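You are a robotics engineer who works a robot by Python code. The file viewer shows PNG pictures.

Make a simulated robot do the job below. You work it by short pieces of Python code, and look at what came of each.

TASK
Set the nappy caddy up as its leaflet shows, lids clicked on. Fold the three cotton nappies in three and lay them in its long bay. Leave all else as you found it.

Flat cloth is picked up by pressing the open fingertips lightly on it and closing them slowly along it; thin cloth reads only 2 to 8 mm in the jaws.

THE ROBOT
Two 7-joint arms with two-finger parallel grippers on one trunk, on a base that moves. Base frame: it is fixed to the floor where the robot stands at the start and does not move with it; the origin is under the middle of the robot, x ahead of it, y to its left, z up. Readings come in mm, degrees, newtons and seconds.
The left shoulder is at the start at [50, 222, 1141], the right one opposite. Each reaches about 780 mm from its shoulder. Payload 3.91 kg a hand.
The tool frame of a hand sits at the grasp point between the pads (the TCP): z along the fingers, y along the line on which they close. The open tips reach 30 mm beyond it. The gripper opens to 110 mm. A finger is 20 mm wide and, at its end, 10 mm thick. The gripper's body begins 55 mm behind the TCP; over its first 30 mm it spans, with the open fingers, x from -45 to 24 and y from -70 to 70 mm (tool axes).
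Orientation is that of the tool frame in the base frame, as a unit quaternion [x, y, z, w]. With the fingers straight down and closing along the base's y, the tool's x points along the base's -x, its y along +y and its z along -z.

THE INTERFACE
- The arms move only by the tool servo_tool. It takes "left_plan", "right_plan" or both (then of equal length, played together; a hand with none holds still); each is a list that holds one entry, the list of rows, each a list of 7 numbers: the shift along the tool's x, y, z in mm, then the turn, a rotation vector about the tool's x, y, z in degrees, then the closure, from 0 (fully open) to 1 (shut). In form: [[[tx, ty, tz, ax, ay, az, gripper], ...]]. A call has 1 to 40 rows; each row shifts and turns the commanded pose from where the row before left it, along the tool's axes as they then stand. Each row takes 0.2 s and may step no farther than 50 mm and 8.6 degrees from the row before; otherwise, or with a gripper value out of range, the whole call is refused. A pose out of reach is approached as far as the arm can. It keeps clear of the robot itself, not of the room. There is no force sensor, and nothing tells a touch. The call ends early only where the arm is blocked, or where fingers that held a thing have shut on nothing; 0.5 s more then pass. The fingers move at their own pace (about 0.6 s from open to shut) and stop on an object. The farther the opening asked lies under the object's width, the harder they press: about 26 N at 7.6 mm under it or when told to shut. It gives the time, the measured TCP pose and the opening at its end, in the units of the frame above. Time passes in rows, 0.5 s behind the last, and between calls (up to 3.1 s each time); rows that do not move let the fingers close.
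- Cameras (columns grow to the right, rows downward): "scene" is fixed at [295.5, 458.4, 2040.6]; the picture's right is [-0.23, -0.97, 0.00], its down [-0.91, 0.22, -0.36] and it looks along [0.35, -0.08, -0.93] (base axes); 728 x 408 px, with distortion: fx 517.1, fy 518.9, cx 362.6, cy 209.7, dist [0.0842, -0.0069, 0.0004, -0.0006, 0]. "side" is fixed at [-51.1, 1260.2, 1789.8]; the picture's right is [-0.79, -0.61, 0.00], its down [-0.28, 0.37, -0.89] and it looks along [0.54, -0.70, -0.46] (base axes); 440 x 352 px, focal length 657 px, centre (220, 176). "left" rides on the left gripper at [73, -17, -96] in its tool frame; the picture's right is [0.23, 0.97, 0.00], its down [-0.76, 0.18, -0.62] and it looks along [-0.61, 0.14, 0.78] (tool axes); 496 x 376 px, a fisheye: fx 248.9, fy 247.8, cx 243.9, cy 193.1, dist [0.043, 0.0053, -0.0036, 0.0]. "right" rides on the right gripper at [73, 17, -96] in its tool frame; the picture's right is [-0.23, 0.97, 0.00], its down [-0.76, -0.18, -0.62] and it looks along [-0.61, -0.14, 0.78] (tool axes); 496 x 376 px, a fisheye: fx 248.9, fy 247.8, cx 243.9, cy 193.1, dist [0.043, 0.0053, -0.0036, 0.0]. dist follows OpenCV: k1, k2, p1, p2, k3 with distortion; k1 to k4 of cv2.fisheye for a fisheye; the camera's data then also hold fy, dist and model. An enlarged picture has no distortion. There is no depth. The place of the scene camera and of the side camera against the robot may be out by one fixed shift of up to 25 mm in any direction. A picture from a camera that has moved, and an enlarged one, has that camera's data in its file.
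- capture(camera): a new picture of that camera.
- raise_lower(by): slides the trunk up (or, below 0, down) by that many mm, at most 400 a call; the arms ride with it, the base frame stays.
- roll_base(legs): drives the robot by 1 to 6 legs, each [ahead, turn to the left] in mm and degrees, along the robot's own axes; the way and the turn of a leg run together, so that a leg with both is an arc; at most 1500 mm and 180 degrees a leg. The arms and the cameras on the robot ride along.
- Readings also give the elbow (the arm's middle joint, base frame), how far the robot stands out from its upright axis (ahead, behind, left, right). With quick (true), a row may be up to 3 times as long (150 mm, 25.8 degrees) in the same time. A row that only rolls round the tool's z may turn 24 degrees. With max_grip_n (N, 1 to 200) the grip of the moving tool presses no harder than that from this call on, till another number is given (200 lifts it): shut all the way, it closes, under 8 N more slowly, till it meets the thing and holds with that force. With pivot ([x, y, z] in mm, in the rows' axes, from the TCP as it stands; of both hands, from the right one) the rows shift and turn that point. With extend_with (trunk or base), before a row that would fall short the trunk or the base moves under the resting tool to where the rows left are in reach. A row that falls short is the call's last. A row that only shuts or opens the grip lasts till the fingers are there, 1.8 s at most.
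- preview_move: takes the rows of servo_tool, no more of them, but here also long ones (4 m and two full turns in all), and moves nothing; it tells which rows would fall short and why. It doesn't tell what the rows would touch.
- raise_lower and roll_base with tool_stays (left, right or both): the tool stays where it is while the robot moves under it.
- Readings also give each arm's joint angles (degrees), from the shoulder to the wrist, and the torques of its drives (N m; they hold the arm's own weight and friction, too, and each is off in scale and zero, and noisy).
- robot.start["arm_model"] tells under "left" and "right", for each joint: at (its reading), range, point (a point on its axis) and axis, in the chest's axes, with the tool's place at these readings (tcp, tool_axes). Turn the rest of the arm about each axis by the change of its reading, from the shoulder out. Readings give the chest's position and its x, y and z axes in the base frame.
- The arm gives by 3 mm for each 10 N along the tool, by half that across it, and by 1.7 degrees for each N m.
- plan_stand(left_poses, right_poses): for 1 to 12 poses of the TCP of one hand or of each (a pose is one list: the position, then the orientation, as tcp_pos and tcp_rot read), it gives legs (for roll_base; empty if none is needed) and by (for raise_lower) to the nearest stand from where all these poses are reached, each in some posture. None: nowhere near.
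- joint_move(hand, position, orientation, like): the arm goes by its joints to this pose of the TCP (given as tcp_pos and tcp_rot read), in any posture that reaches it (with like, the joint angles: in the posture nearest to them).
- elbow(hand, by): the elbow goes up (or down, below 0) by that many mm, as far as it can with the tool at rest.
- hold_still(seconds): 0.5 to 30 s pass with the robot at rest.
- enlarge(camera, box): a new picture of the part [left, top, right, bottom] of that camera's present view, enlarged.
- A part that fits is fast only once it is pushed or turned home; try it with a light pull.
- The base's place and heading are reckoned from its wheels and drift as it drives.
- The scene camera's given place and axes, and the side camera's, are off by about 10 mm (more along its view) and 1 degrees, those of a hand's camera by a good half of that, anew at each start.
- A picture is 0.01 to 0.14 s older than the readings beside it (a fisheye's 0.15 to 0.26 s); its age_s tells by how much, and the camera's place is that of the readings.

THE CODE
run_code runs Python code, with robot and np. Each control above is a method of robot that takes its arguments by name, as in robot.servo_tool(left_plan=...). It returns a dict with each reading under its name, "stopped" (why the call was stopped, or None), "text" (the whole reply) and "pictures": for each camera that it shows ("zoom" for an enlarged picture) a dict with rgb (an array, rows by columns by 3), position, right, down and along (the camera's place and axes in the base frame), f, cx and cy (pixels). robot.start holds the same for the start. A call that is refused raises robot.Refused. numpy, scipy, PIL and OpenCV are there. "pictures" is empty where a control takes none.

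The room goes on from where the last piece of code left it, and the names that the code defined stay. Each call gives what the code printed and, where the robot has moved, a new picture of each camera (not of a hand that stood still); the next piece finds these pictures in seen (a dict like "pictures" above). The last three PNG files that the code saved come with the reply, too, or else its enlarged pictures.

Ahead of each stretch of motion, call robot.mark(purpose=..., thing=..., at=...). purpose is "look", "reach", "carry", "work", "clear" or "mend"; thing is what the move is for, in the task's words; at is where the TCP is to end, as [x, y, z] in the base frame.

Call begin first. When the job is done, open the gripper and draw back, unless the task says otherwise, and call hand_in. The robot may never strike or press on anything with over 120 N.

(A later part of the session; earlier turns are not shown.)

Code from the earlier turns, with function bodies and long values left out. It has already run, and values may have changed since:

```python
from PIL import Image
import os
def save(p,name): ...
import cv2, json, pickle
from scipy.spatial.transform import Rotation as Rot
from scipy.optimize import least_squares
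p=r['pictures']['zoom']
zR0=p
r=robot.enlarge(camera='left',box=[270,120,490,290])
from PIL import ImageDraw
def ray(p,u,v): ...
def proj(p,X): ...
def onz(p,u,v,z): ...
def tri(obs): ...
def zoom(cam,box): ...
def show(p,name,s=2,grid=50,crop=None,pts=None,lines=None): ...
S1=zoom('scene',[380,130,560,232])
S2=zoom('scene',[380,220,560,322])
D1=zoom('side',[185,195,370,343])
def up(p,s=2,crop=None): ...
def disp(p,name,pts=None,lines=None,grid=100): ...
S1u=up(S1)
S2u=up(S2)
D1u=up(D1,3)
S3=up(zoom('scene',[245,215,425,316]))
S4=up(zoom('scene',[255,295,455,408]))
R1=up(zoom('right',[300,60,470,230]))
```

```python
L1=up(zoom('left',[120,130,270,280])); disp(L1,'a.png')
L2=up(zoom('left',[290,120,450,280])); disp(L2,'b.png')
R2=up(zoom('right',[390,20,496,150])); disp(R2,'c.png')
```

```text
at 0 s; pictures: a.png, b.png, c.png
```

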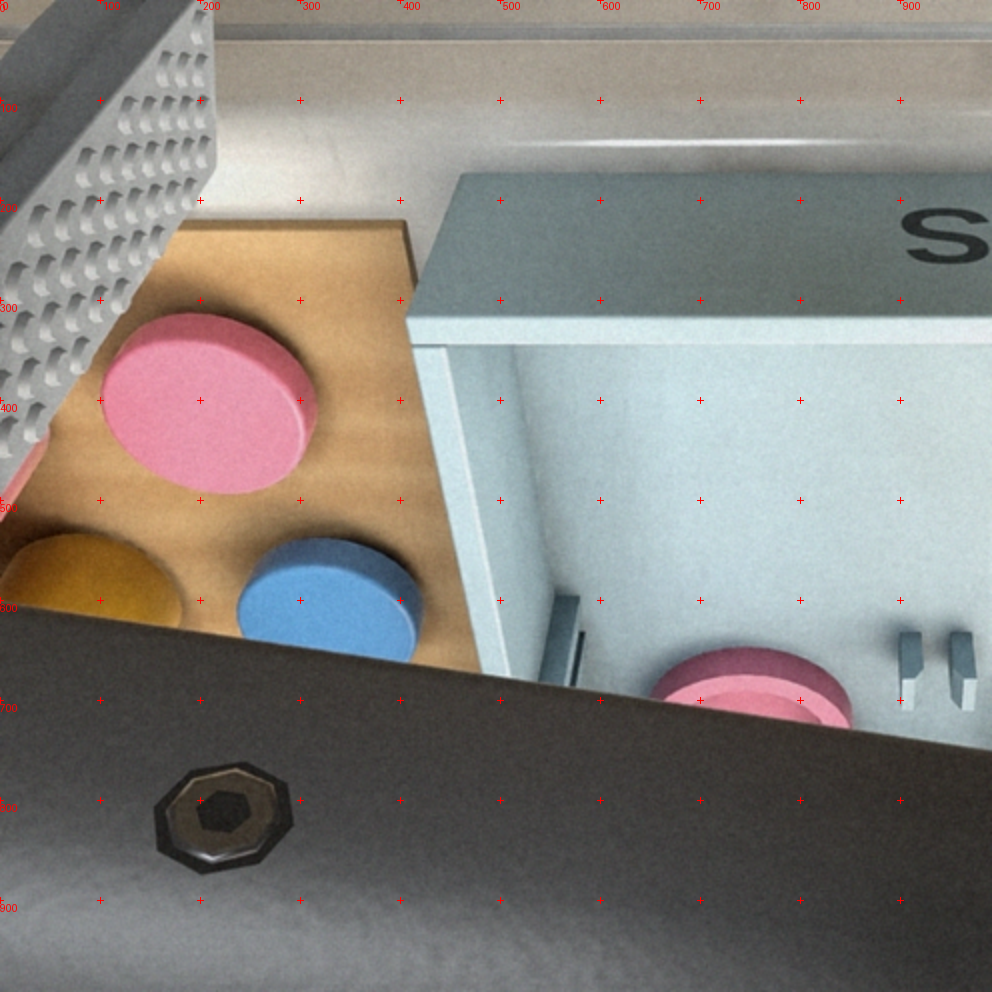

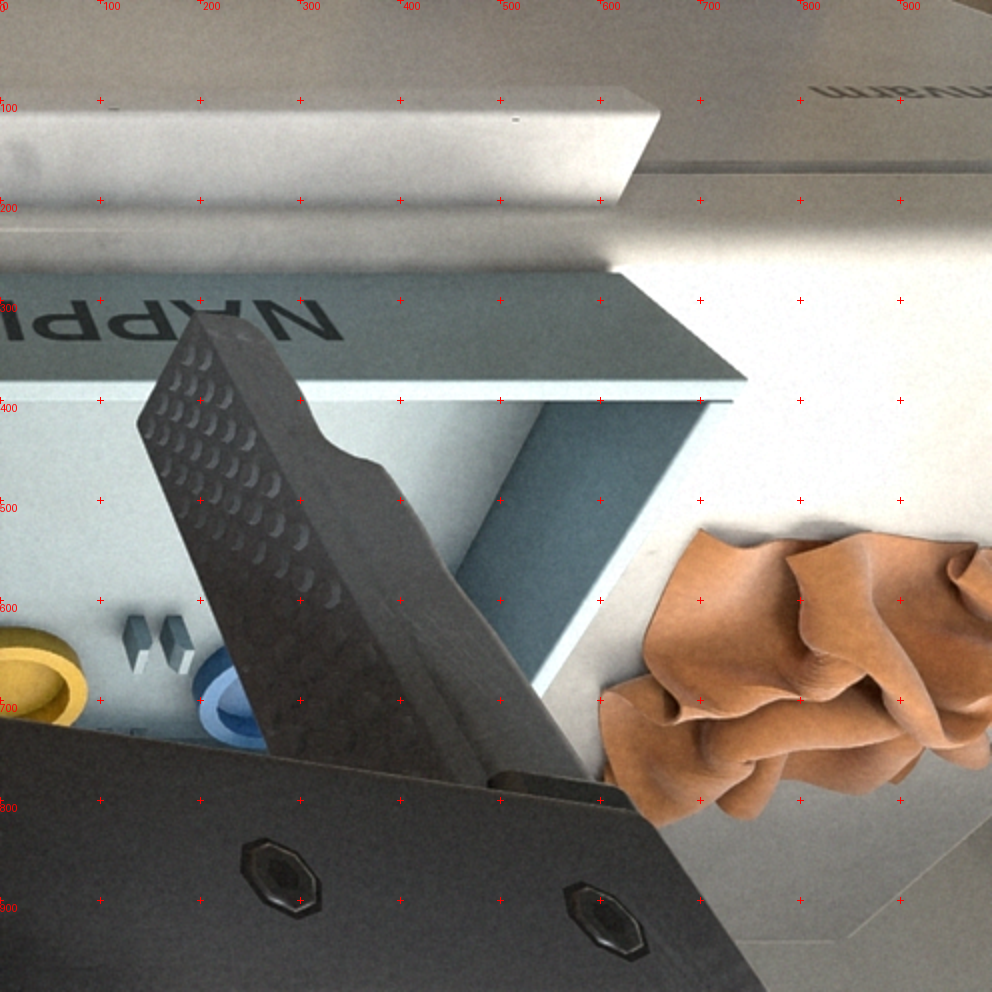

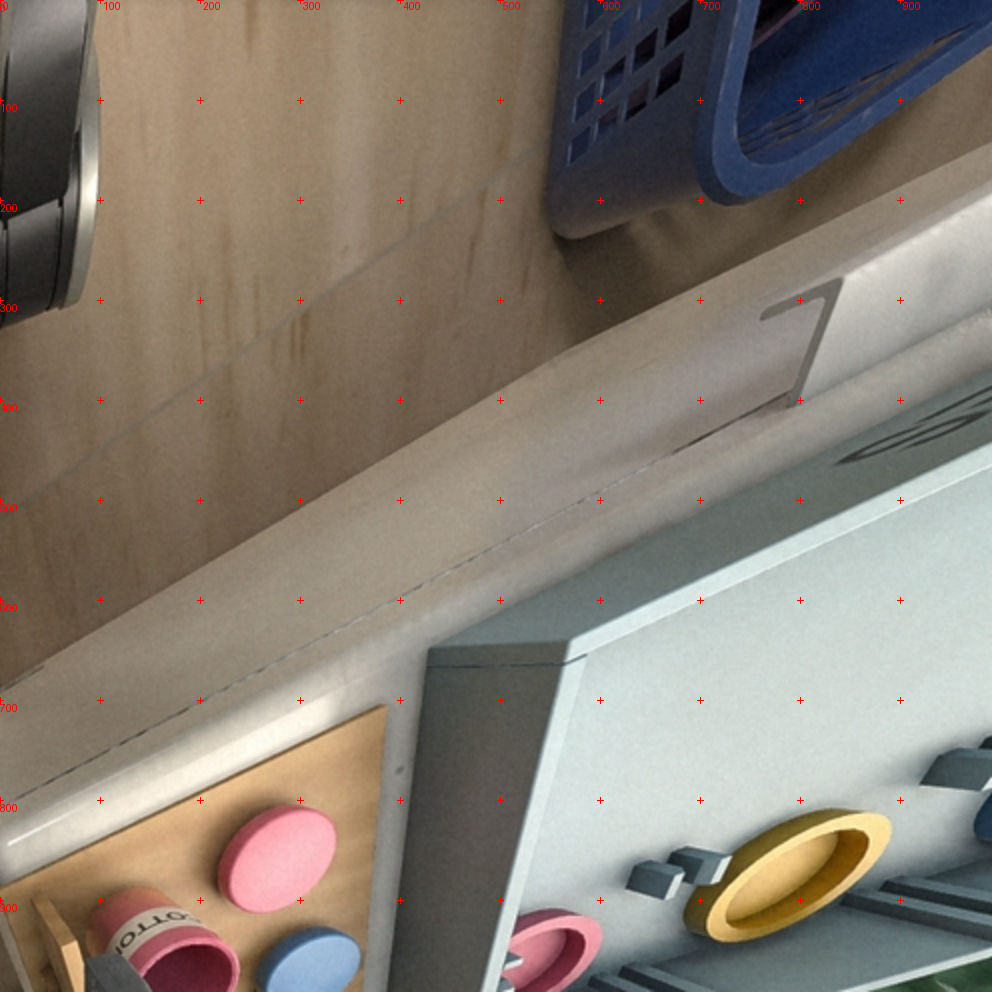

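```python
OBS=[]
def ob(name,*a):
    for p,u,v in a: OBS.append((name,p,u,v))
ob('tFL',(S3,64,586))
ob('tFR',(S3,1299,24),(D1u,378,534),(R1,745,790),(S1u,219,703))
ob('tNR',(S2u,655,799),(D1u,1167,744),(L1,406,317),(R2,568,641))
ob('tNL',(S4,303,745),(L2,748,379))
ob('bNR',(L1,462,174),(R2,429,648))
ob('bNL',(L2,620,273),(S4,315,771))
ob('bdNL',(S2u,647,759),(L1,405,229),(R1,630,107))
ob('bdNR',(S2u,1252,456),(D1u,1270,517))
ob('fh',(S4,1123,572),(R2,843,277))
ob('lidP',(S2u,755,506),(D1u,1021,663),(R1,451,366),(L1,204,413))
ob('lidB',(S2u,566,277),(R1,504,558))
ob('lidY',(S1u,702,635),(D1u,628,427))
ob('LnR',(S2u,1267,382),(D1u,1250,346),(R1,76,512))
ob('LnL',(S2u,1243,394),(D1u,1246,358),(R1,100,504))
ob('LfL',(S1u,603,57),(D1u,263,127)); ob('LfR',(S1u,624,49),(D1u,270,118))
ob('HfL',(S1u,824,277),(D1u,552,57)); ob('HfR',(S1u,848,267),(D1u,558,49))
ob('HnL',(S1u,1086,703),(D1u,940,141)); ob('HnR',(S1u,1109,692),(D1u,946,132))
ob('AfL',(S1u,167,225),(D1u,76,299)); ob('AfR',(S1u,189,216),(D1u,83,289))
ob('AnL',(S1u,299,463),(D1u,305,356)); ob('AnR',(S1u,321,454),(D1u,311,345))
ob('BfL',(S1u,410,119),(D1u,178,187)); ob('BfR',(S1u,432,111),(D1u,184,178))
ob('BnL',(S1u,545,351),(D1u,401,239)); ob('BnR',(S1u,567,342),(D1u,407,229))
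ob('potP',(S2u,1032,307),(D1u,1080,376)); ob('potY',(S2u,841,100),(D1u,848,350)); ob('potB',(S1u,389,330),(D1u,281,285))
ob('ringP',(S3,1162,322),(D1u,440,814))
ob('ringY',(S3,779,500),(R2,794,876))
CAMS=['scene','side','left','right']
CAL={c:np.zeros(6) for c in CAMS}
def cor(p,cal=None):
    x=(CAL if cal is None else cal)[p['cam']]
    M=np.stack([p['right'],p['down'],p['along']],1)
    q=dict(p); q['position']=p['position']+M@x[:3]
    M2=M@Rot.from_rotvec(np.radians(x[3:])).as_matrix()
    q['right'],q['down'],q['along']=M2.T
    return q
PRI={'scene':[15,15,20,1,1,1],'side':[15,15,20,1,1,1],'left':[4,4,5,.6,.6,.6],'right':[4,4,5,.6,.6,.6]}
PT={}
def BA(extra=None,verbose=True):
    from collections import Counter
    cnt=Counter(o[0] for o in OBS); names=[n for n in cnt if len({(tuple(o[1]['position'])) for o in OBS if o[0]==n})>1]
    obs=[o for o in OBS if o[0] in names]
    x0=np.concatenate([CAL[c] for c in CAMS]+[tri([(cor(p),u,v) for m,p,u,v in obs if m==n])[0] for n in names])
    def un(x): return {c:x[6*i:6*i+6] for i,c in enumerate(CAMS)},{n:x[24+3*i:27+3*i] for i,n in enumerate(names)}
    def res(x):
        cal,P=un(x); r=[]; cc={}
        for n,p,u,v in obs:
            if id(p) not in cc: cc[id(p)]=cor(p,cal)
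            q=cc[id(p)]; e=proj(q,P[n])[0]-[u,v]
            dist=(P[n]-q['position'])@q['along']
            r+=list(e*dist/q['f']/0.5)
        for c in CAMS: r+=list(cal[c]/PRI[c])
        if extra: r+=list(extra(cal,P))
        return np.array(r)
    s=least_squares(res,x0,loss='soft_l1',f_scale=2); cal,P=un(s.x); CAL.update(cal); PT.update(P)
    r=res(s.x)
    if verbose:
        for c in CAMS: print(c,np.round(cal[c],2).tolist())
        for n in names: print(n,P[n],[ (obs[i][1]['cam'],round(float(np.hypot(*r[2*i:2*i+2]))*.5,1)) for i in range(len(obs)) if obs[i][0]==n])
    return s
def level(cal,P):
    r=[]
    for g in [['tFR','tNR','tNL'],['bNR','bNL'],['bdNL','bdNR'],['lidP','lidB','lidY'],['LnR','LnL','LfL','LfR'],['HfL','HfR','HnL','HnR'],['AfL','AfR','AnL','AnR','BfL','BfR','BnL','BnR'],['potP','potY','potB'],['ringP','ringY']]:
        z=np.array([P[n][2] for n in g]); r+=list((z-z.mean())/.5)
    r+=list((P['tNR']-P['bNR'])[:2]/.5)+list((P['tNL']-P['bNL'])[:2]/.5)
    return r
s=BA(level)
```

```text
scene [3.83, 10.24, 13.61, 0.69, -0.25, -1.58]
side [1.27, 12.28, 7.14, 0.81, -0.54, -0.28]
left [-0.65, 1.31, 2.04, -0.15, -0.21, 0.39]
right [0.04, 0.1, -3.64, -0.58, -0.21, 0.1]
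tFR [678.3 265.2 912.9] [('scene', 0.3), ('side', 0.3), ('right', 1.2), ('scene', 0.3)]
tNR [430.3 206.5 912.8] [('scene', 0.5), ('side', 1.0), ('left', 0.6), ('right', 0.5)]
tNL [346.8 573.5 913. ] [('scene', 3.9), ('left', 0.7)]
bNR [430.5 206.5 849. ] [('left', 0.4), ('right', 0.1)]
bNL [346.5 574.3 848.7] [('left', 0.6), ('scene', 2.1)]
bdNL [449.7 192.9 851.1] [('scene', 1.1), ('left', 0.6), ('right', 1.1)]
bdNR [496.5  -2.7 851. ] [('scene', 0.1), ('side', 0.2)]
fh [351.7 330.  827.5] [('scene', 0.1), ('right', 0.0)]
lidP [508.  147.3 870.6] [('scene', 0.4), ('side', 1.4), ('right', 1.1), ('left', 0.8)]
lidB [583.6 181.6 870.5] [('scene', 0.7), ('right', 0.7)]
lidY [684.3 111.8 870.4] [('scene', 0.1), ('side', 0.2)]
LnR [501.8  16.6 927.6] [('scene', 0.1), ('side', 0.3), ('right', 0.4)]
LnL [500.2  23.6 927.4] [('scene', 0.4), ('side', 0.3), ('right', 0.5)]
LfL [850.1 105.5 927.6] [('scene', 0.4), ('side', 0.4)]
LfR [851.7  98.7 927.6] [('scene', 0.0), ('side', 0.1)]
HfL [741.4  82.2 984. ] [('scene', 0.3), ('side', 0.3)]
HfR [743.4  75.  983.7] [('scene', 0.3), ('side', 0.5)]
HnL [605.4  50.3 984.2] [('scene', 0.2), ('side', 0.4)]
HnR [607.2  43.4 984.1] [('scene', 0.1), ('side', 0.2)]
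AfL [816.9 248.9 938.5] [('scene', 0.2), ('side', 0.2)]
AfR [818.9 242.2 938.3] [('scene', 0.3), ('side', 0.3)]
AnL [735.3 229.7 938.6] [('scene', 0.2), ('side', 0.3)]
AnR [737.2 223.1 938.5] [('scene', 0.4), ('side', 0.4)]
BfL [836.3 170.7 938.3] [('scene', 0.2), ('side', 0.2)]
BfR [838.2 164.  938.2] [('scene', 0.6), ('side', 0.6)]
BnL [754.6 151.5 938.5] [('scene', 0.6), ('side', 0.6)]
BnR [756.5 144.7 938.5] [('scene', 0.1), ('side', 0.1)]
potP [534.1  74.4 932.6] [('scene', 0.1), ('side', 0.1)]
potY [602.  108.  932.6] [('scene', 0.2), ('side', 0.2)]
potB [773.6 192.7 932.8] [('scene', 0.2), ('side', 0.3)]
ringP [614.3 317.5 864.9] [('scene', 0.3), ('side', 0.3)]
ringY [584.8 435.3 864.7] [('scene', 0.6), ('right', 0.6)]
at 0 s; pictures: none, as the robot has not moved
```

```python
OBS[:]=[o for o in OBS if not (o[0] in('tNL','bNL') and o[1] is S4)]
ob('tNL',(S4,315,769))
def level(cal,P):
    r=[]
    for g in [['tFR','tNR','tNL'],['bdNL','bdNR'],['lidP','lidB','lidY'],['LnR','LnL','LfL','LfR'],['HfL','HfR','HnL','HnR'],['AfL','AfR','AnL','AnR','BfL','BfR','BnL','BnR'],['potP','potY','potB'],['ringP','ringY']]:
        z=np.array([P[n][2] for n in g]); r+=list((z-z.mean())/.5)
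    r+=list((P['tNR']-P['bNR'])[:2]/.5)
    a=P['tFR']-P['tNR']; b=P['tNL']-P['tNR']; r.append(a@b/np.linalg.norm(b)/.5)
    return r
s=BA(level)
ang=lambda v: np.degrees(np.arctan2(v[1],v[0]))
print(ang(PT['tFR']-PT['tNR']),ang(PT['tNL']-PT['tNR'])-90,ang(PT['LfL']-PT['LnL']),ang(PT['AfL']-PT['AnL']),ang(PT['BfL']-PT['BnL']))
print(np.linalg.norm(PT['tFR']-PT['tNR']),np.linalg.norm(PT['tNL']-PT['tNR']),np.linalg.norm(PT['LfL']-PT['LnL']))
S5=up(zoom('scene',[60,120,560,408])); disp(S5,'a.png')
```

```text
scene [14.83, -5.28, 8.83, 0.0, -0.88, -1.27]
side [-3.73, 4.03, 4.02, 0.5, -0.41, -0.22]
left [0.35, 0.1, 2.41, -0.25, -0.12, 0.02]
right [-0.01, -0.07, -3.54, -0.46, -0.08, 0.27]
tFR [679.2 266.8 912.8] [('scene', 0.1), ('side', 0.4), ('right', 1.0), ('scene', 0.2)]
tNR [430.2 208.  912.9] [('scene', 0.2), ('side', 0.7), ('left', 0.3), ('right', 0.5)]
tNL [343.6 573.2 912.8] [('left', 0.1), ('scene', 0.0)]
bNR [430.3 207.9 849.6] [('left', 0.2), ('right', 0.2)]
bdNL [449.6 194.6 851. ] [('scene', 1.1), ('left', 0.3), ('right', 1.1)]
bdNR [495.6  -0.1 850.9] [('scene', 0.2), ('side', 0.2)]
fh [351.2 333.  827.2] [('scene', 0.1), ('right', 0.1)]
lidP [508.1 149.  870.2] [('scene', 0.2), ('side', 1.3), ('right', 1.2), ('left', 0.4)]
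lidB [584.  183.4 869.9] [('scene', 0.6), ('right', 0.6)]
lidY [684.1 113.9 870. ] [('scene', 0.1), ('side', 0.1)]
LnR [501.8  17.7 926.7] [('scene', 0.1), ('side', 0.3), ('right', 0.4)]
LnL [500.2  24.6 926.6] [('scene', 0.4), ('side', 0.3), ('right', 0.5)]
LfL [850.2 107.  926.8] [('scene', 0.3), ('side', 0.3)]
LfR [851.9 100.2 926.8] [('scene', 0.1), ('side', 0.1)]
HfL [742.3  82.6 982.8] [('scene', 0.3), ('side', 0.3)]
HfR [744.2  75.4 982.5] [('scene', 0.3), ('side', 0.5)]
HnL [606.2  50.5 983.1] [('scene', 0.2), ('side', 0.4)]
HnR [608.   43.6 983. ] [('scene', 0.1), ('side', 0.2)]
AfL [818.3 249.9 937.7] [('scene', 0.2), ('side', 0.2)]
AfR [820.2 243.2 937.6] [('scene', 0.3), ('side', 0.3)]
AnL [736.6 230.6 937.8] [('scene', 0.3), ('side', 0.3)]
AnR [738.5 224.  937.8] [('scene', 0.3), ('side', 0.4)]
BfL [837.1 171.8 937.5] [('scene', 0.1), ('side', 0.2)]
BfR [838.9 165.1 937.4] [('scene', 0.6), ('side', 0.7)]
BnL [755.4 152.5 937.8] [('scene', 0.6), ('side', 0.6)]
BnR [757.2 145.7 937.7] [('scene', 0.1), ('side', 0.1)]
potP [534.5  75.3 931.8] [('scene', 0.1), ('side', 0.1)]
potY [602.6 108.9 931.8] [('scene', 0.1), ('side', 0.2)]
potB [774.6 193.8 932. ] [('scene', 0.2), ('side', 0.3)]
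ringP [614.9 319.8 865.3] [('scene', 0.2), ('side', 0.3)]
ringY [585.8 438.2 865.1] [('scene', 0.8), ('right', 0.8)]
13.288709524426165 13.329917085825599 13.246267460670412 13.280285516416516 13.28093131793589
255.89473840976416 375.39498411098174 359.59950820827913
at 0 s; pictures: a.png
```

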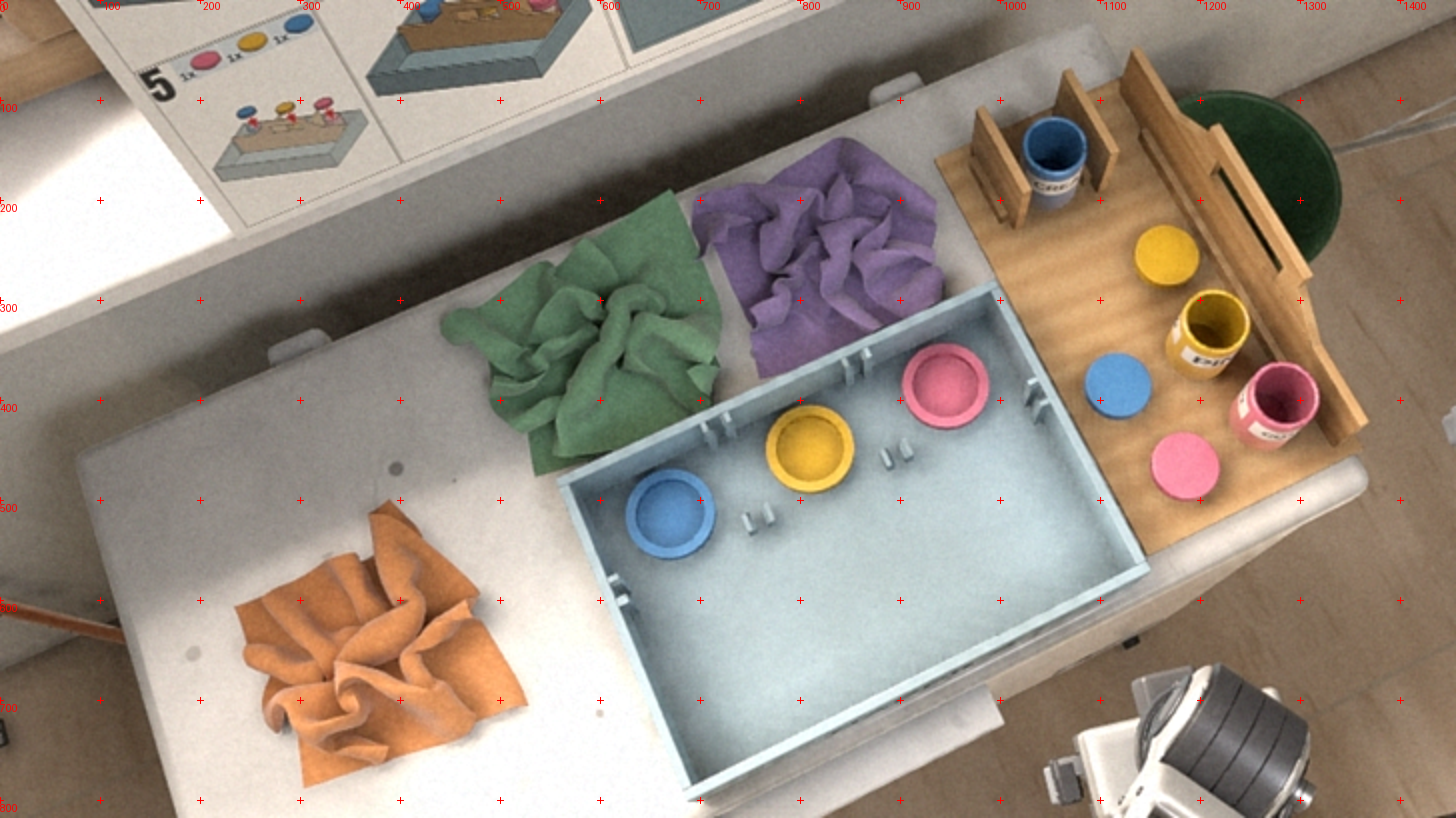

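```python
TH=np.radians(13.29); O=np.array([430.2,208.0,0])
def Rz(a): return Rot.from_euler('z',a,degrees=True).as_matrix()
RT=Rz(13.29)
def W(u,v=None,z=None):
    x=np.array(u,float) if v is None else np.array([u,v,z],float)
    return x@RT.T+O
def Tf(X): return (np.array(X,float)-O)@RT
def ortho(p,z,ur,vr,s=2,name=None,grid=50,pts=None,lines=None):
    q=cor(p) if 'cam' in p else p
    us=np.arange(ur[1],ur[0],-1/s); vs=np.arange(vr[1],vr[0],-1/s)
    V,U=np.meshgrid(vs,us); X=W(np.stack([U.ravel(),V.ravel(),np.full(U.size,z)],1))
    uv=proj(q,X).astype(np.float32).reshape(U.shape+(2,))-.5
    img=cv2.remap(q['rgb'],uv[...,0],uv[...,1],cv2.INTER_CUBIC)
    if name:
        im=Image.fromarray(img); d=ImageDraw.Draw(im); T=lambda u,v:((vr[1]-v)*s,(ur[1]-u)*s)
        if grid:
          for u in range(int(np.ceil(ur[0]/grid))*grid,int(ur[1])+1,grid):
            d.text((0,T(u,0)[1]),str(u),fill=(255,0,0))
            for v in range(int(np.ceil(vr[0]/grid))*grid,int(vr[1])+1,grid):
                a,b=T(u,v); d.line([a-3,b,a+3,b],fill=(255,0,0)); d.line([a,b-3,a,b+3],fill=(255,0,0))
          for v in range(int(np.ceil(vr[0]/grid))*grid,int(vr[1])+1,grid): d.text((T(0,v)[0],0),str(v),fill=(255,0,0))
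        for u,v in (pts or []):
            a,b=T(u,v); d.ellipse([a-4,b-4,a+4,b+4],outline=(0,0,255))
        for L in (lines or []): d.line([T(*x[:2]) for x in L],fill=(0,0,255))
        im.save(name)
    return img
for n in PT: print(n,Tf(PT[n]))
S0=robot.capture(camera='scene')['pictures']['scene']; S0['cam']='scene'
ortho(S0,849,(-150,700),(-350,1000),1.1,'a.png')
ortho(S5,849,(-60,520),(-260,850),1.3,'b.png')
f=lambda p,u,v,z: Tf(onz(cor(p),u,v,z))
print('slots far',[f(S3,*a,912) for a in [(470,430),(485,426),(526,405),(545,398),(866,250),(882,245),(920,222),(940,216)]])
print('slots right',[f(S2u,*a,912) for a in [(310,266),(333,257),(339,319),(363,311)]])
print('slots left',[f(S4,*a,912) for a in [(114,203),(138,193),(137,255),(163,245)]])
print('ringB',f(S3,385,684,865), 'tFL',f(S3,64,586,912.8))
```

```text
tFR [255.9  -0.  912.8]
tNR [ -0.   -0.  912.9]
tNL [ -0.3 375.4 912.8]
bNR [  0.   -0.1 849.6]
bNL [  2.8 375.7 848.7]
bdNL [ 15.8 -17.5 851. ]
bdNR [  15.8 -217.6  850.9]
fh [-48.1 139.8 827.2]
lidP [ 62.3 -75.3 870.2]
lidB [144.  -59.3 869.9]
lidY [ 225.5 -149.9  870. ]
LnR [  25.9 -201.7  926.7]
LnL [  26.  -194.6  926.6]
LfL [ 385.6 -194.9  926.8]
LfR [ 385.6 -201.8  926.8]
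HfL [ 274.9 -193.8  982.8]
HfR [ 275.2 -201.2  982.5]
HnL [ 135.1 -193.8  983.1]
HnR [ 135.2 -200.9  983. ]
AfL [387.3 -48.4 937.7]
AfR [387.7 -55.4 937.6]
AnL [303.4 -48.4 937.8]
AnR [303.7 -55.3 937.8]
BfL [ 387.7 -128.8  937.5]
BfR [ 387.9 -135.7  937.4]
BnL [ 303.7 -128.8  937.8]
BnR [ 304.  -135.8  937.7]
potP [  71.  -153.1  931.8]
potY [ 145.  -136.1  931.8]
potB [331.9 -93.  932. ]
ringP [205.4  66.4 865.3]
ringY [204.3 188.3 865.1]
slots far [array([248.2, 259.3, 912. ]), array([247.4, 255.2, 912. ]), array([248. , 242.7, 912. ]), array([247.6, 237.1, 912. ]), array([248.1, 139.4, 912. ]), array([247.5, 134.7, 912. ]), array([249. , 122.3, 912. ]), array([248.2, 116.5, 912. ])]
slots right [array([170. ,  14.9, 912. ]), array([169.6,   7.9, 912. ]), array([153. ,  14.7, 912. ]), array([152.2,   7.6, 912. ])]
slots left [array([168.9, 368.2, 912. ]), array([168.6, 360.7, 912. ]), array([152. , 367.7, 912. ]), array([151.4, 359.7, 912. ])]
ringB [204.6 309.5 865. ] tFL [255.3 375.7 912.8]
at 0 s; pictures: a.png, b.png
```

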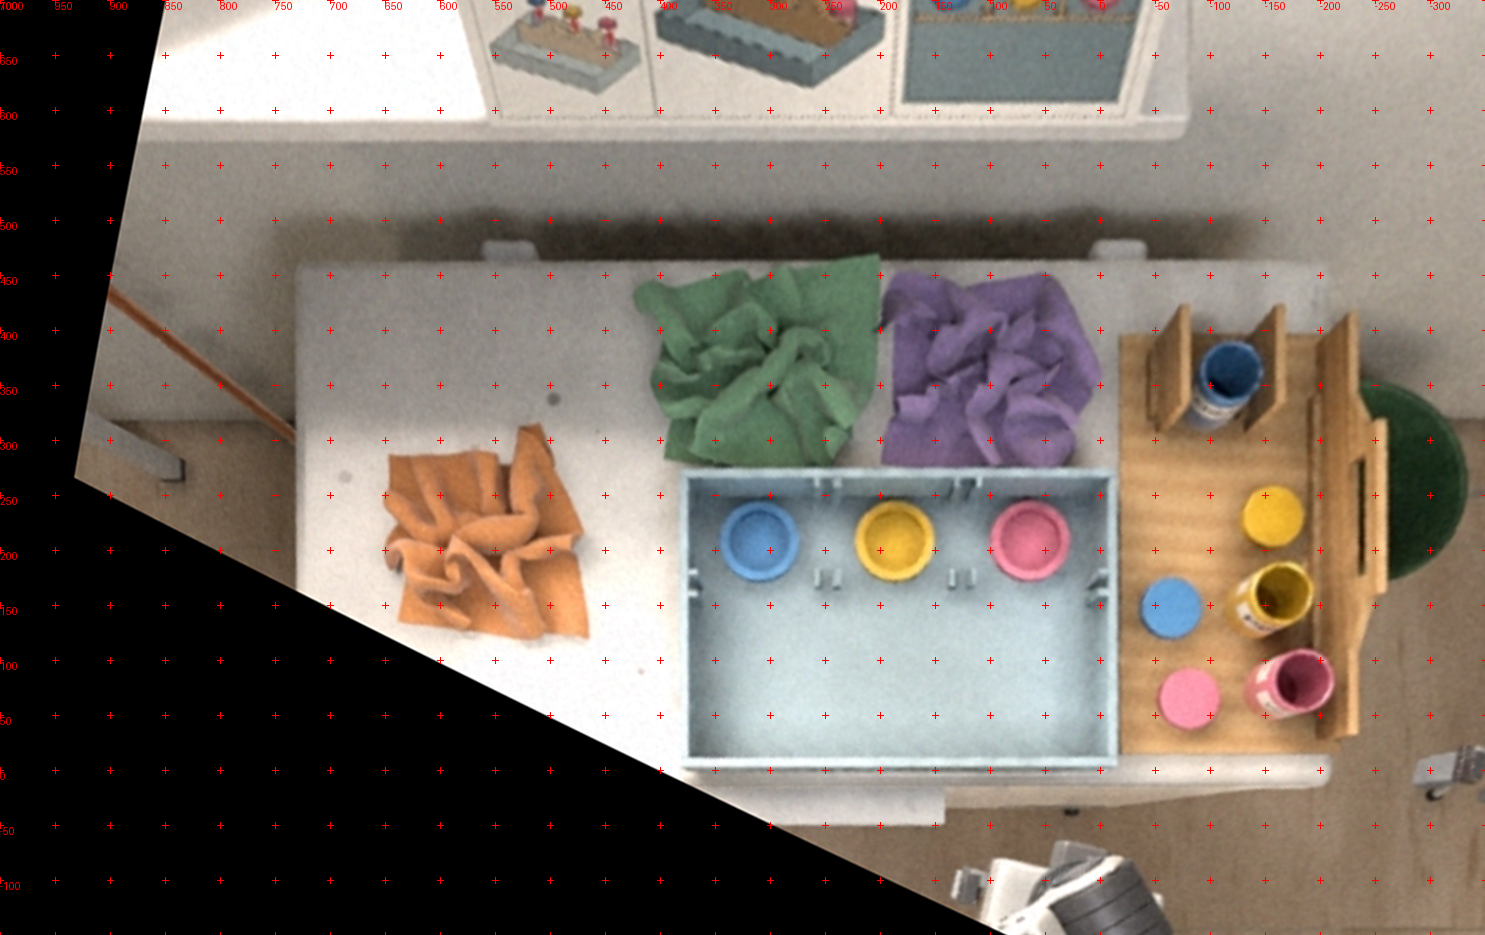

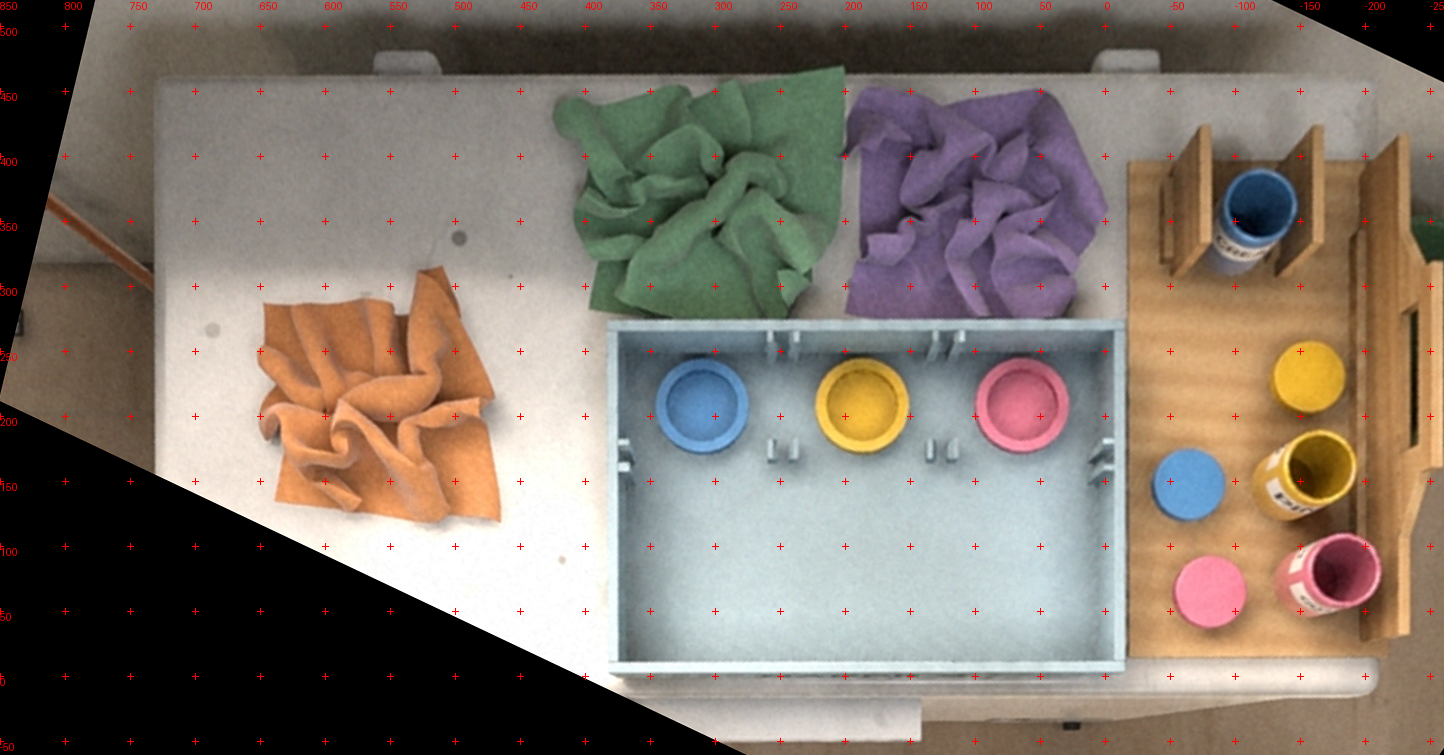

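```python
def cap(c):
    p=robot.capture(camera=c)['pictures'][c]; p['cam']=c; return p
Lf=cap('left'); Rf=cap('right')
disp(up(Lf,2.5),'a.png'); disp(up(Rf,2.5),'b.png')
a=ortho(Lf,0,(-800,300),(-900,1300),.5,'l.png',grid=100); b=ortho(Rf,0,(-800,300),(-900,1300),.5,'r.png',grid=100)
Image.fromarray(np.vstack([np.array(Image.open('l.png')),np.array(Image.open('r.png'))])).save('c.png')
os.remove('l.png');os.remove('r.png')
print(Tf([0,0,0]))
```

```text
[-466.5 -103.5    0. ]
at 0 s; pictures: a.png, b.png, c.png
```

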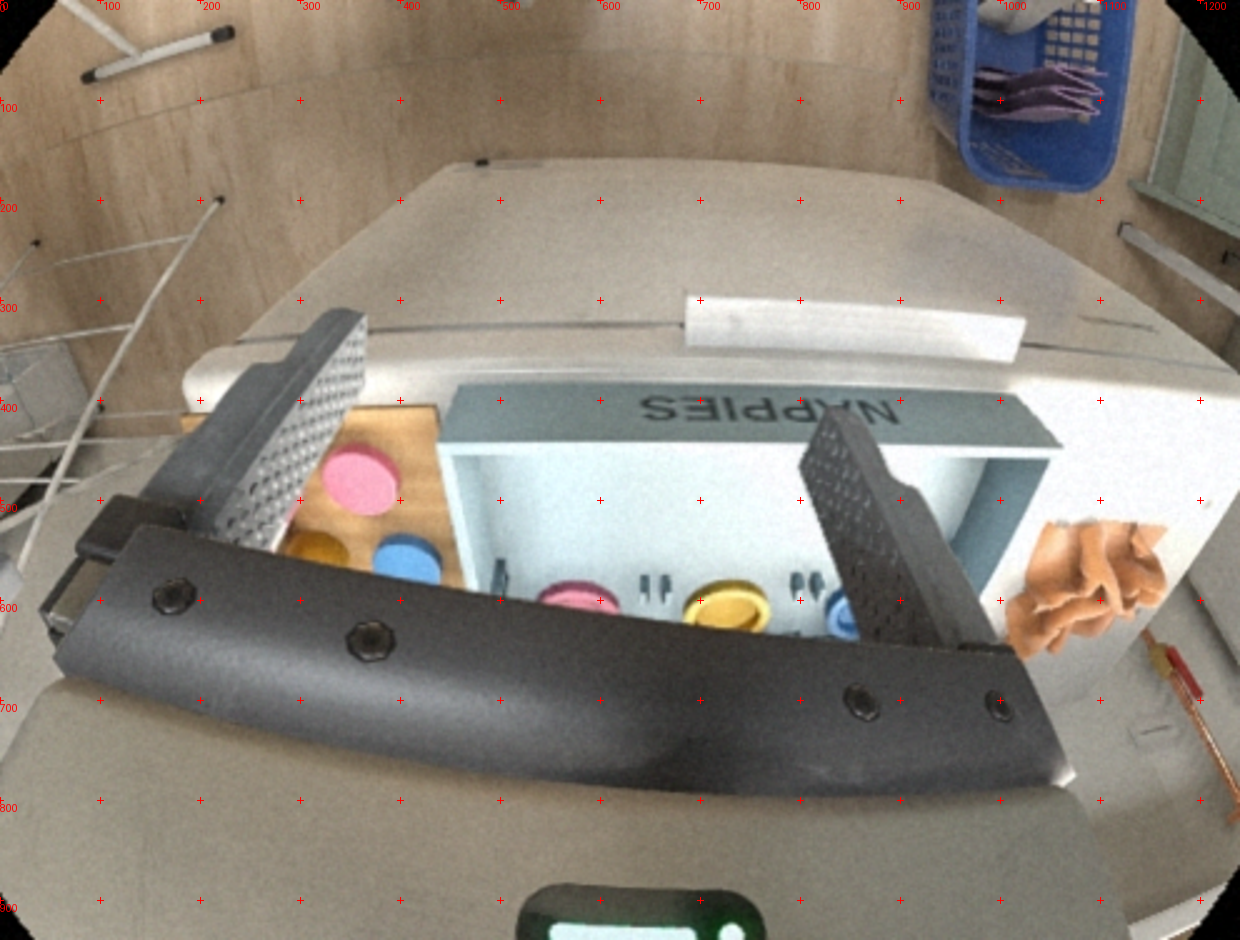

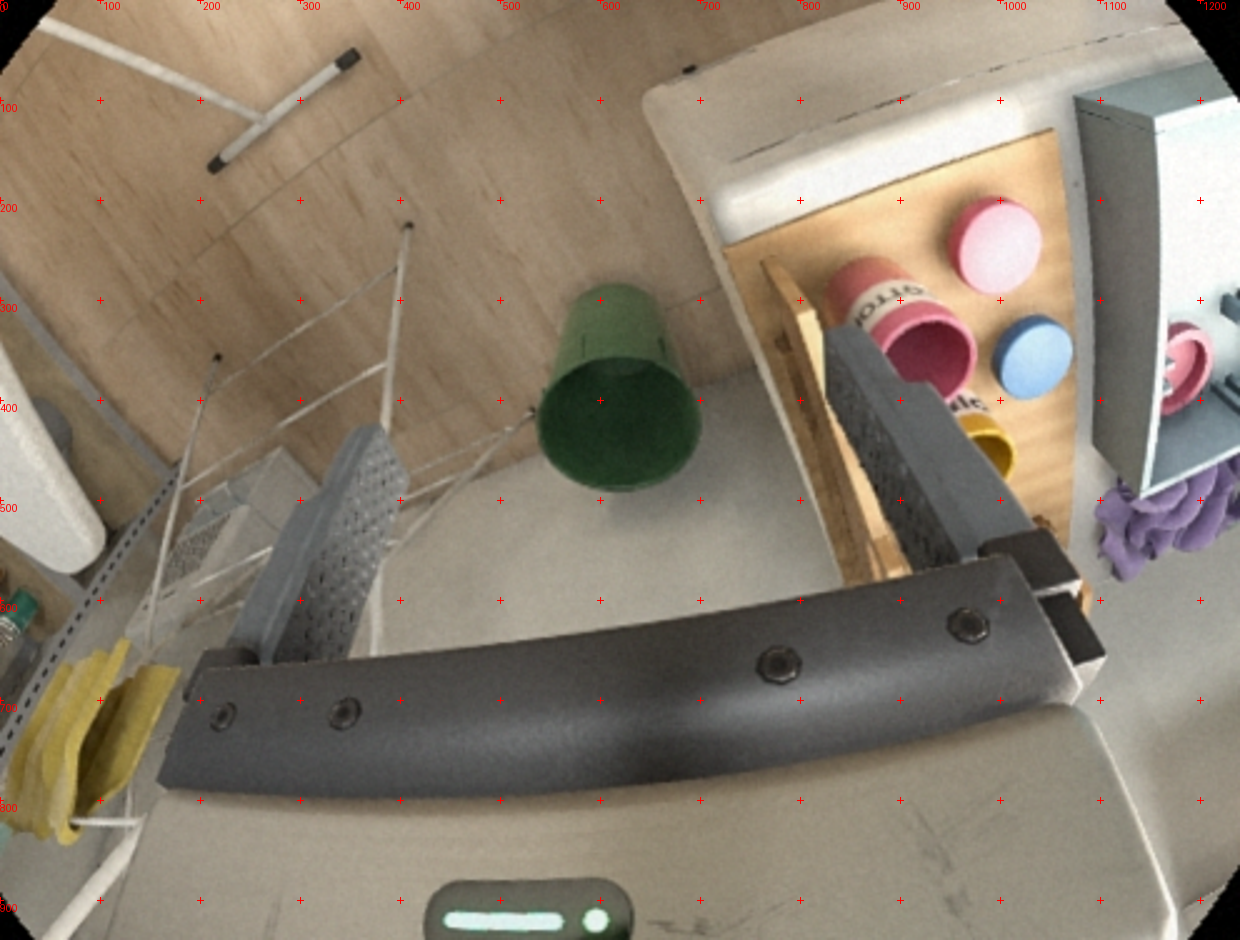

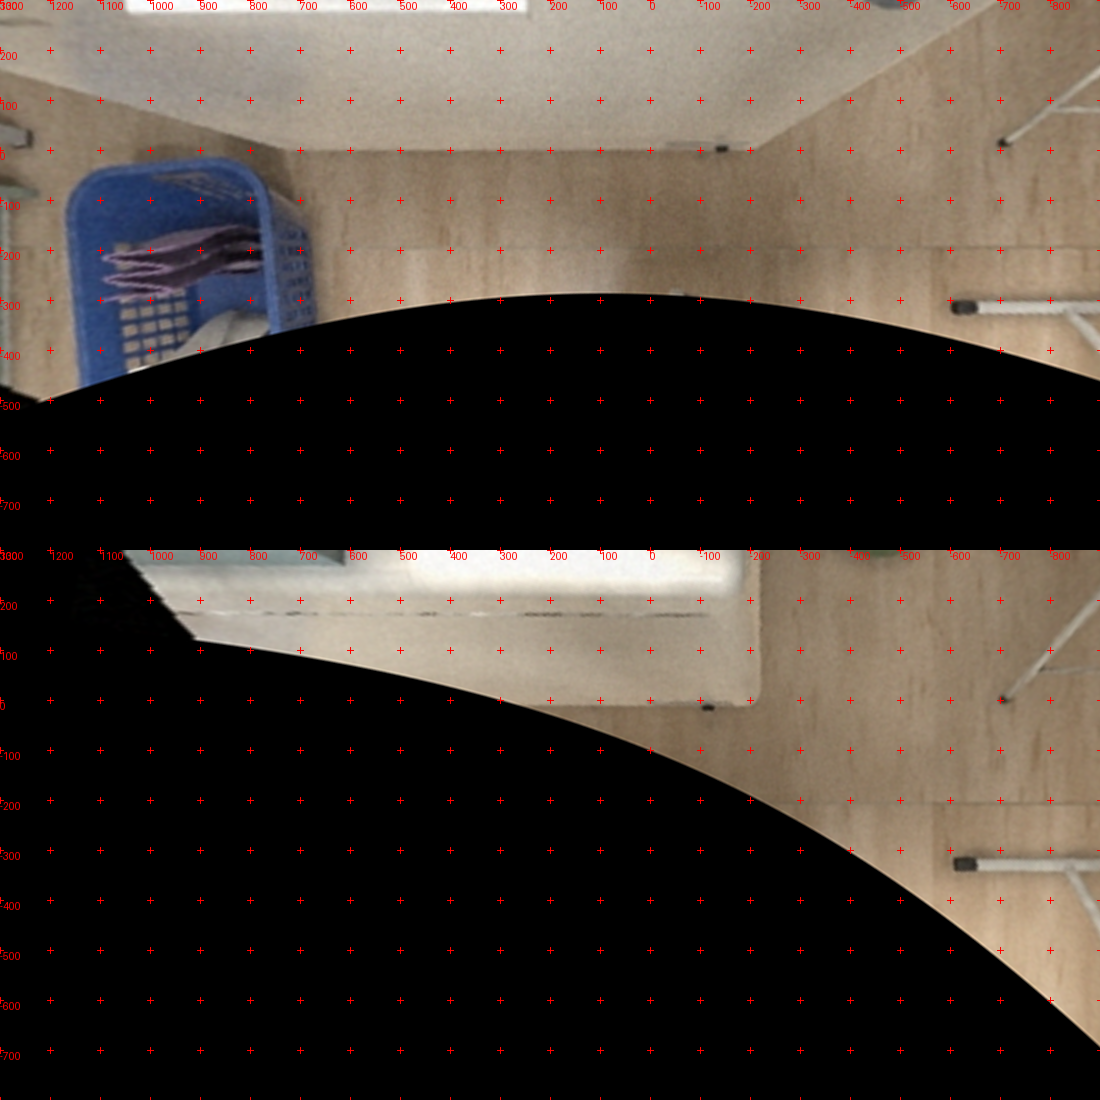

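```python
Z1=up(zoom('right',[330,0,496,120])); disp(Z1,'a.png'); print(Z1['f'],Z1['cx'],Z1['cy'])
Z2=up(zoom('left',[330,0,496,120])); disp(Z2,'b.png')
Z3=up(zoom('left',[0,0,496,130])); disp(Z3,'c.png')
```

```text
542.0 -170.6 1161.8
at 0 s; pictures: a.png, b.png, c.png
```

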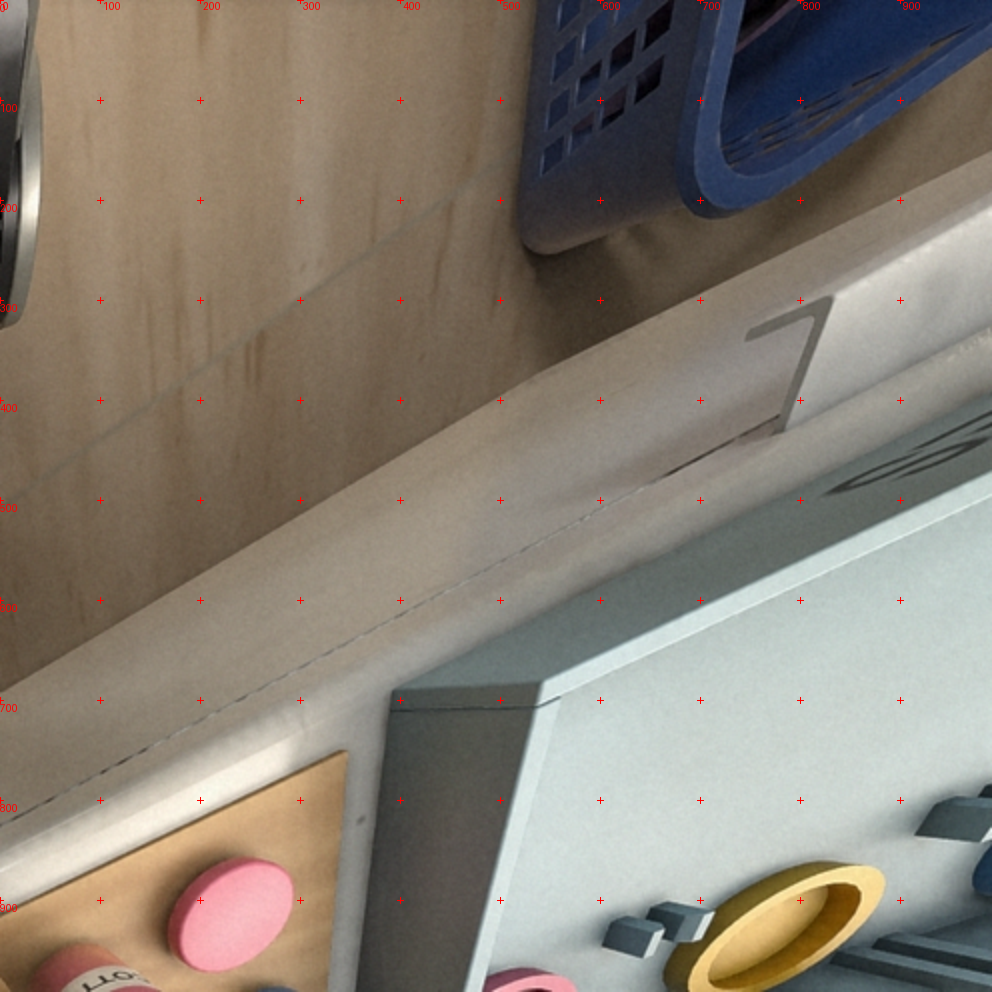

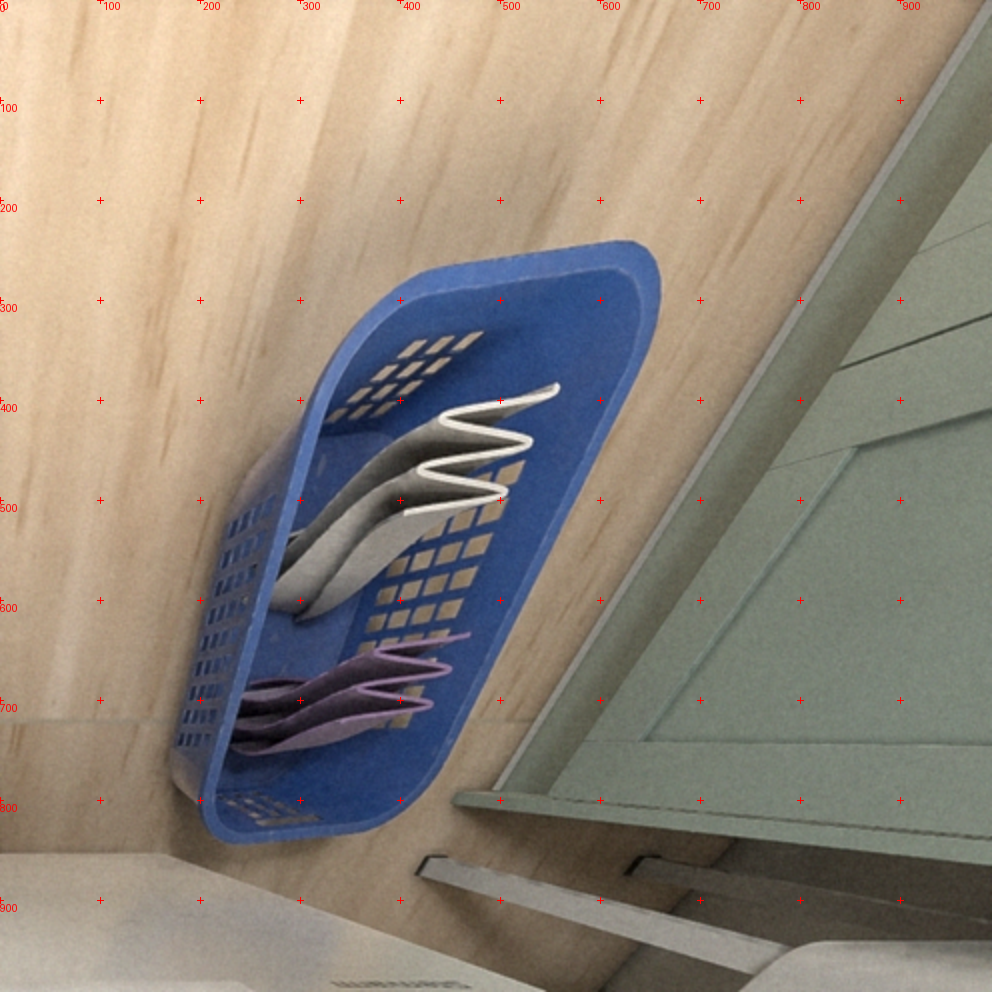

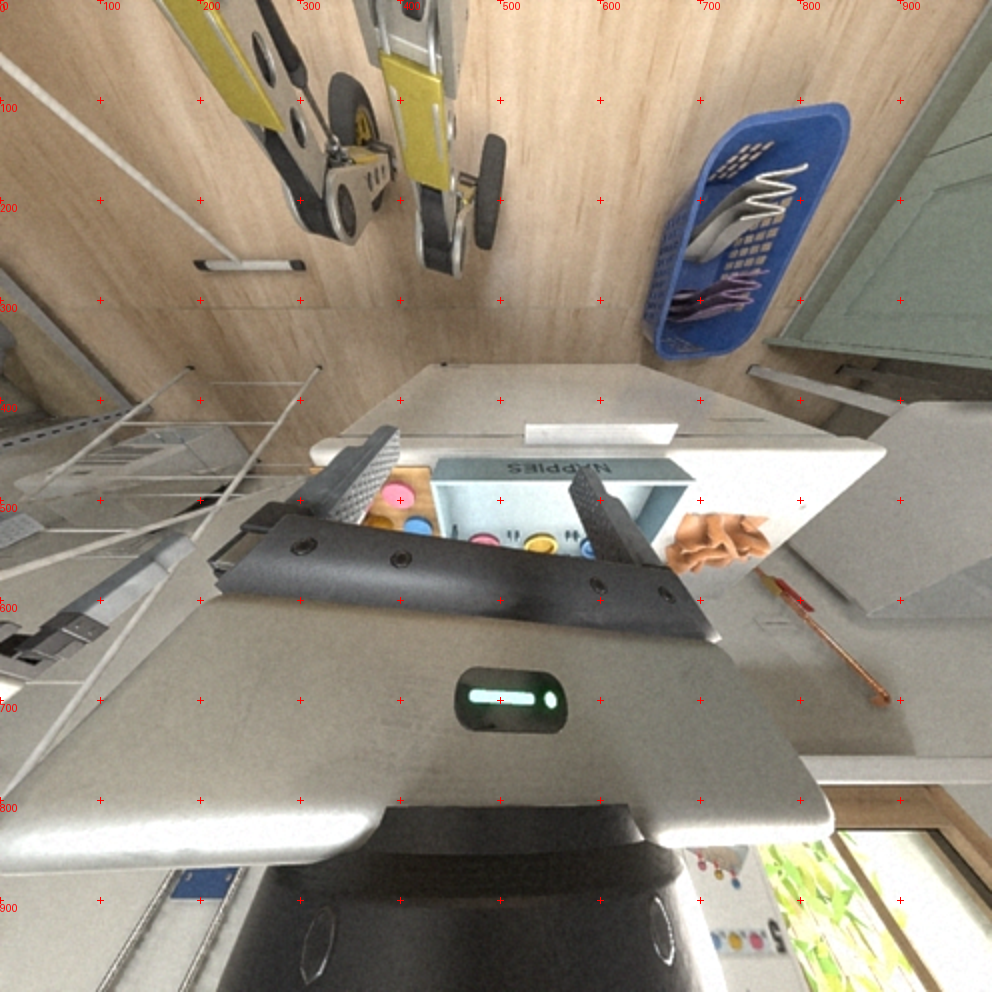

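```python
zR0['cam']='right'
print('left knee',tri([(cor(Z3),441,272),(cor(zR0),105,131)]))
print('wheel L',onz(cor(Z3),484,249,110),onz(cor(Z3),497,136,110),onz(cor(Z3),505,160,200))
print('wheel R',onz(cor(Z3),340,73,150))
print('knee R at z450',onz(cor(Z3),345,244,450))
X,e=tri([(cor(Z2),222,843),(cor(Z1),712,218)]); print('basket rim corner',Tf(X),e)
for uv in [(203,810),(250,630),(305,420),(340,345),(420,272),(630,240),(660,290),(440,770)]: print(Tf(onz(cor(Z2),*uv,X[2])))
Z4=up(zoom('right',[0,0,496,130])); disp(Z4,'a.png')
Z5=up(zoom('side',[0,0,440,352]),2); disp(Z5,'b.png')
```

```text
left knee (array([186.9, 114.7, 436.7]), [2.2, 2.2])
wheel L [ 87.3 183.6 110. ] [-122.7  176.2  110. ] [-64.5 210.4 200. ]
wheel R [-107.5 -194.3  150. ]
knee R at z450 [193.  -87.5 450. ]
basket rim corner [-50.6 717.8 180.3] [9.6, 9.6]
[-86.2 672.7 180.3]
[-286.9  648.5  180.3]
[-456.6  628.3  180.3]
[-505.6  638.8  180.3]
[-548.8  695.   180.3]
[-566.2  892.7  180.3]
[-538.2  949.4  180.3]
[-136.4 1005.2  180.3]
at 0 s; pictures: a.png, b.png
```

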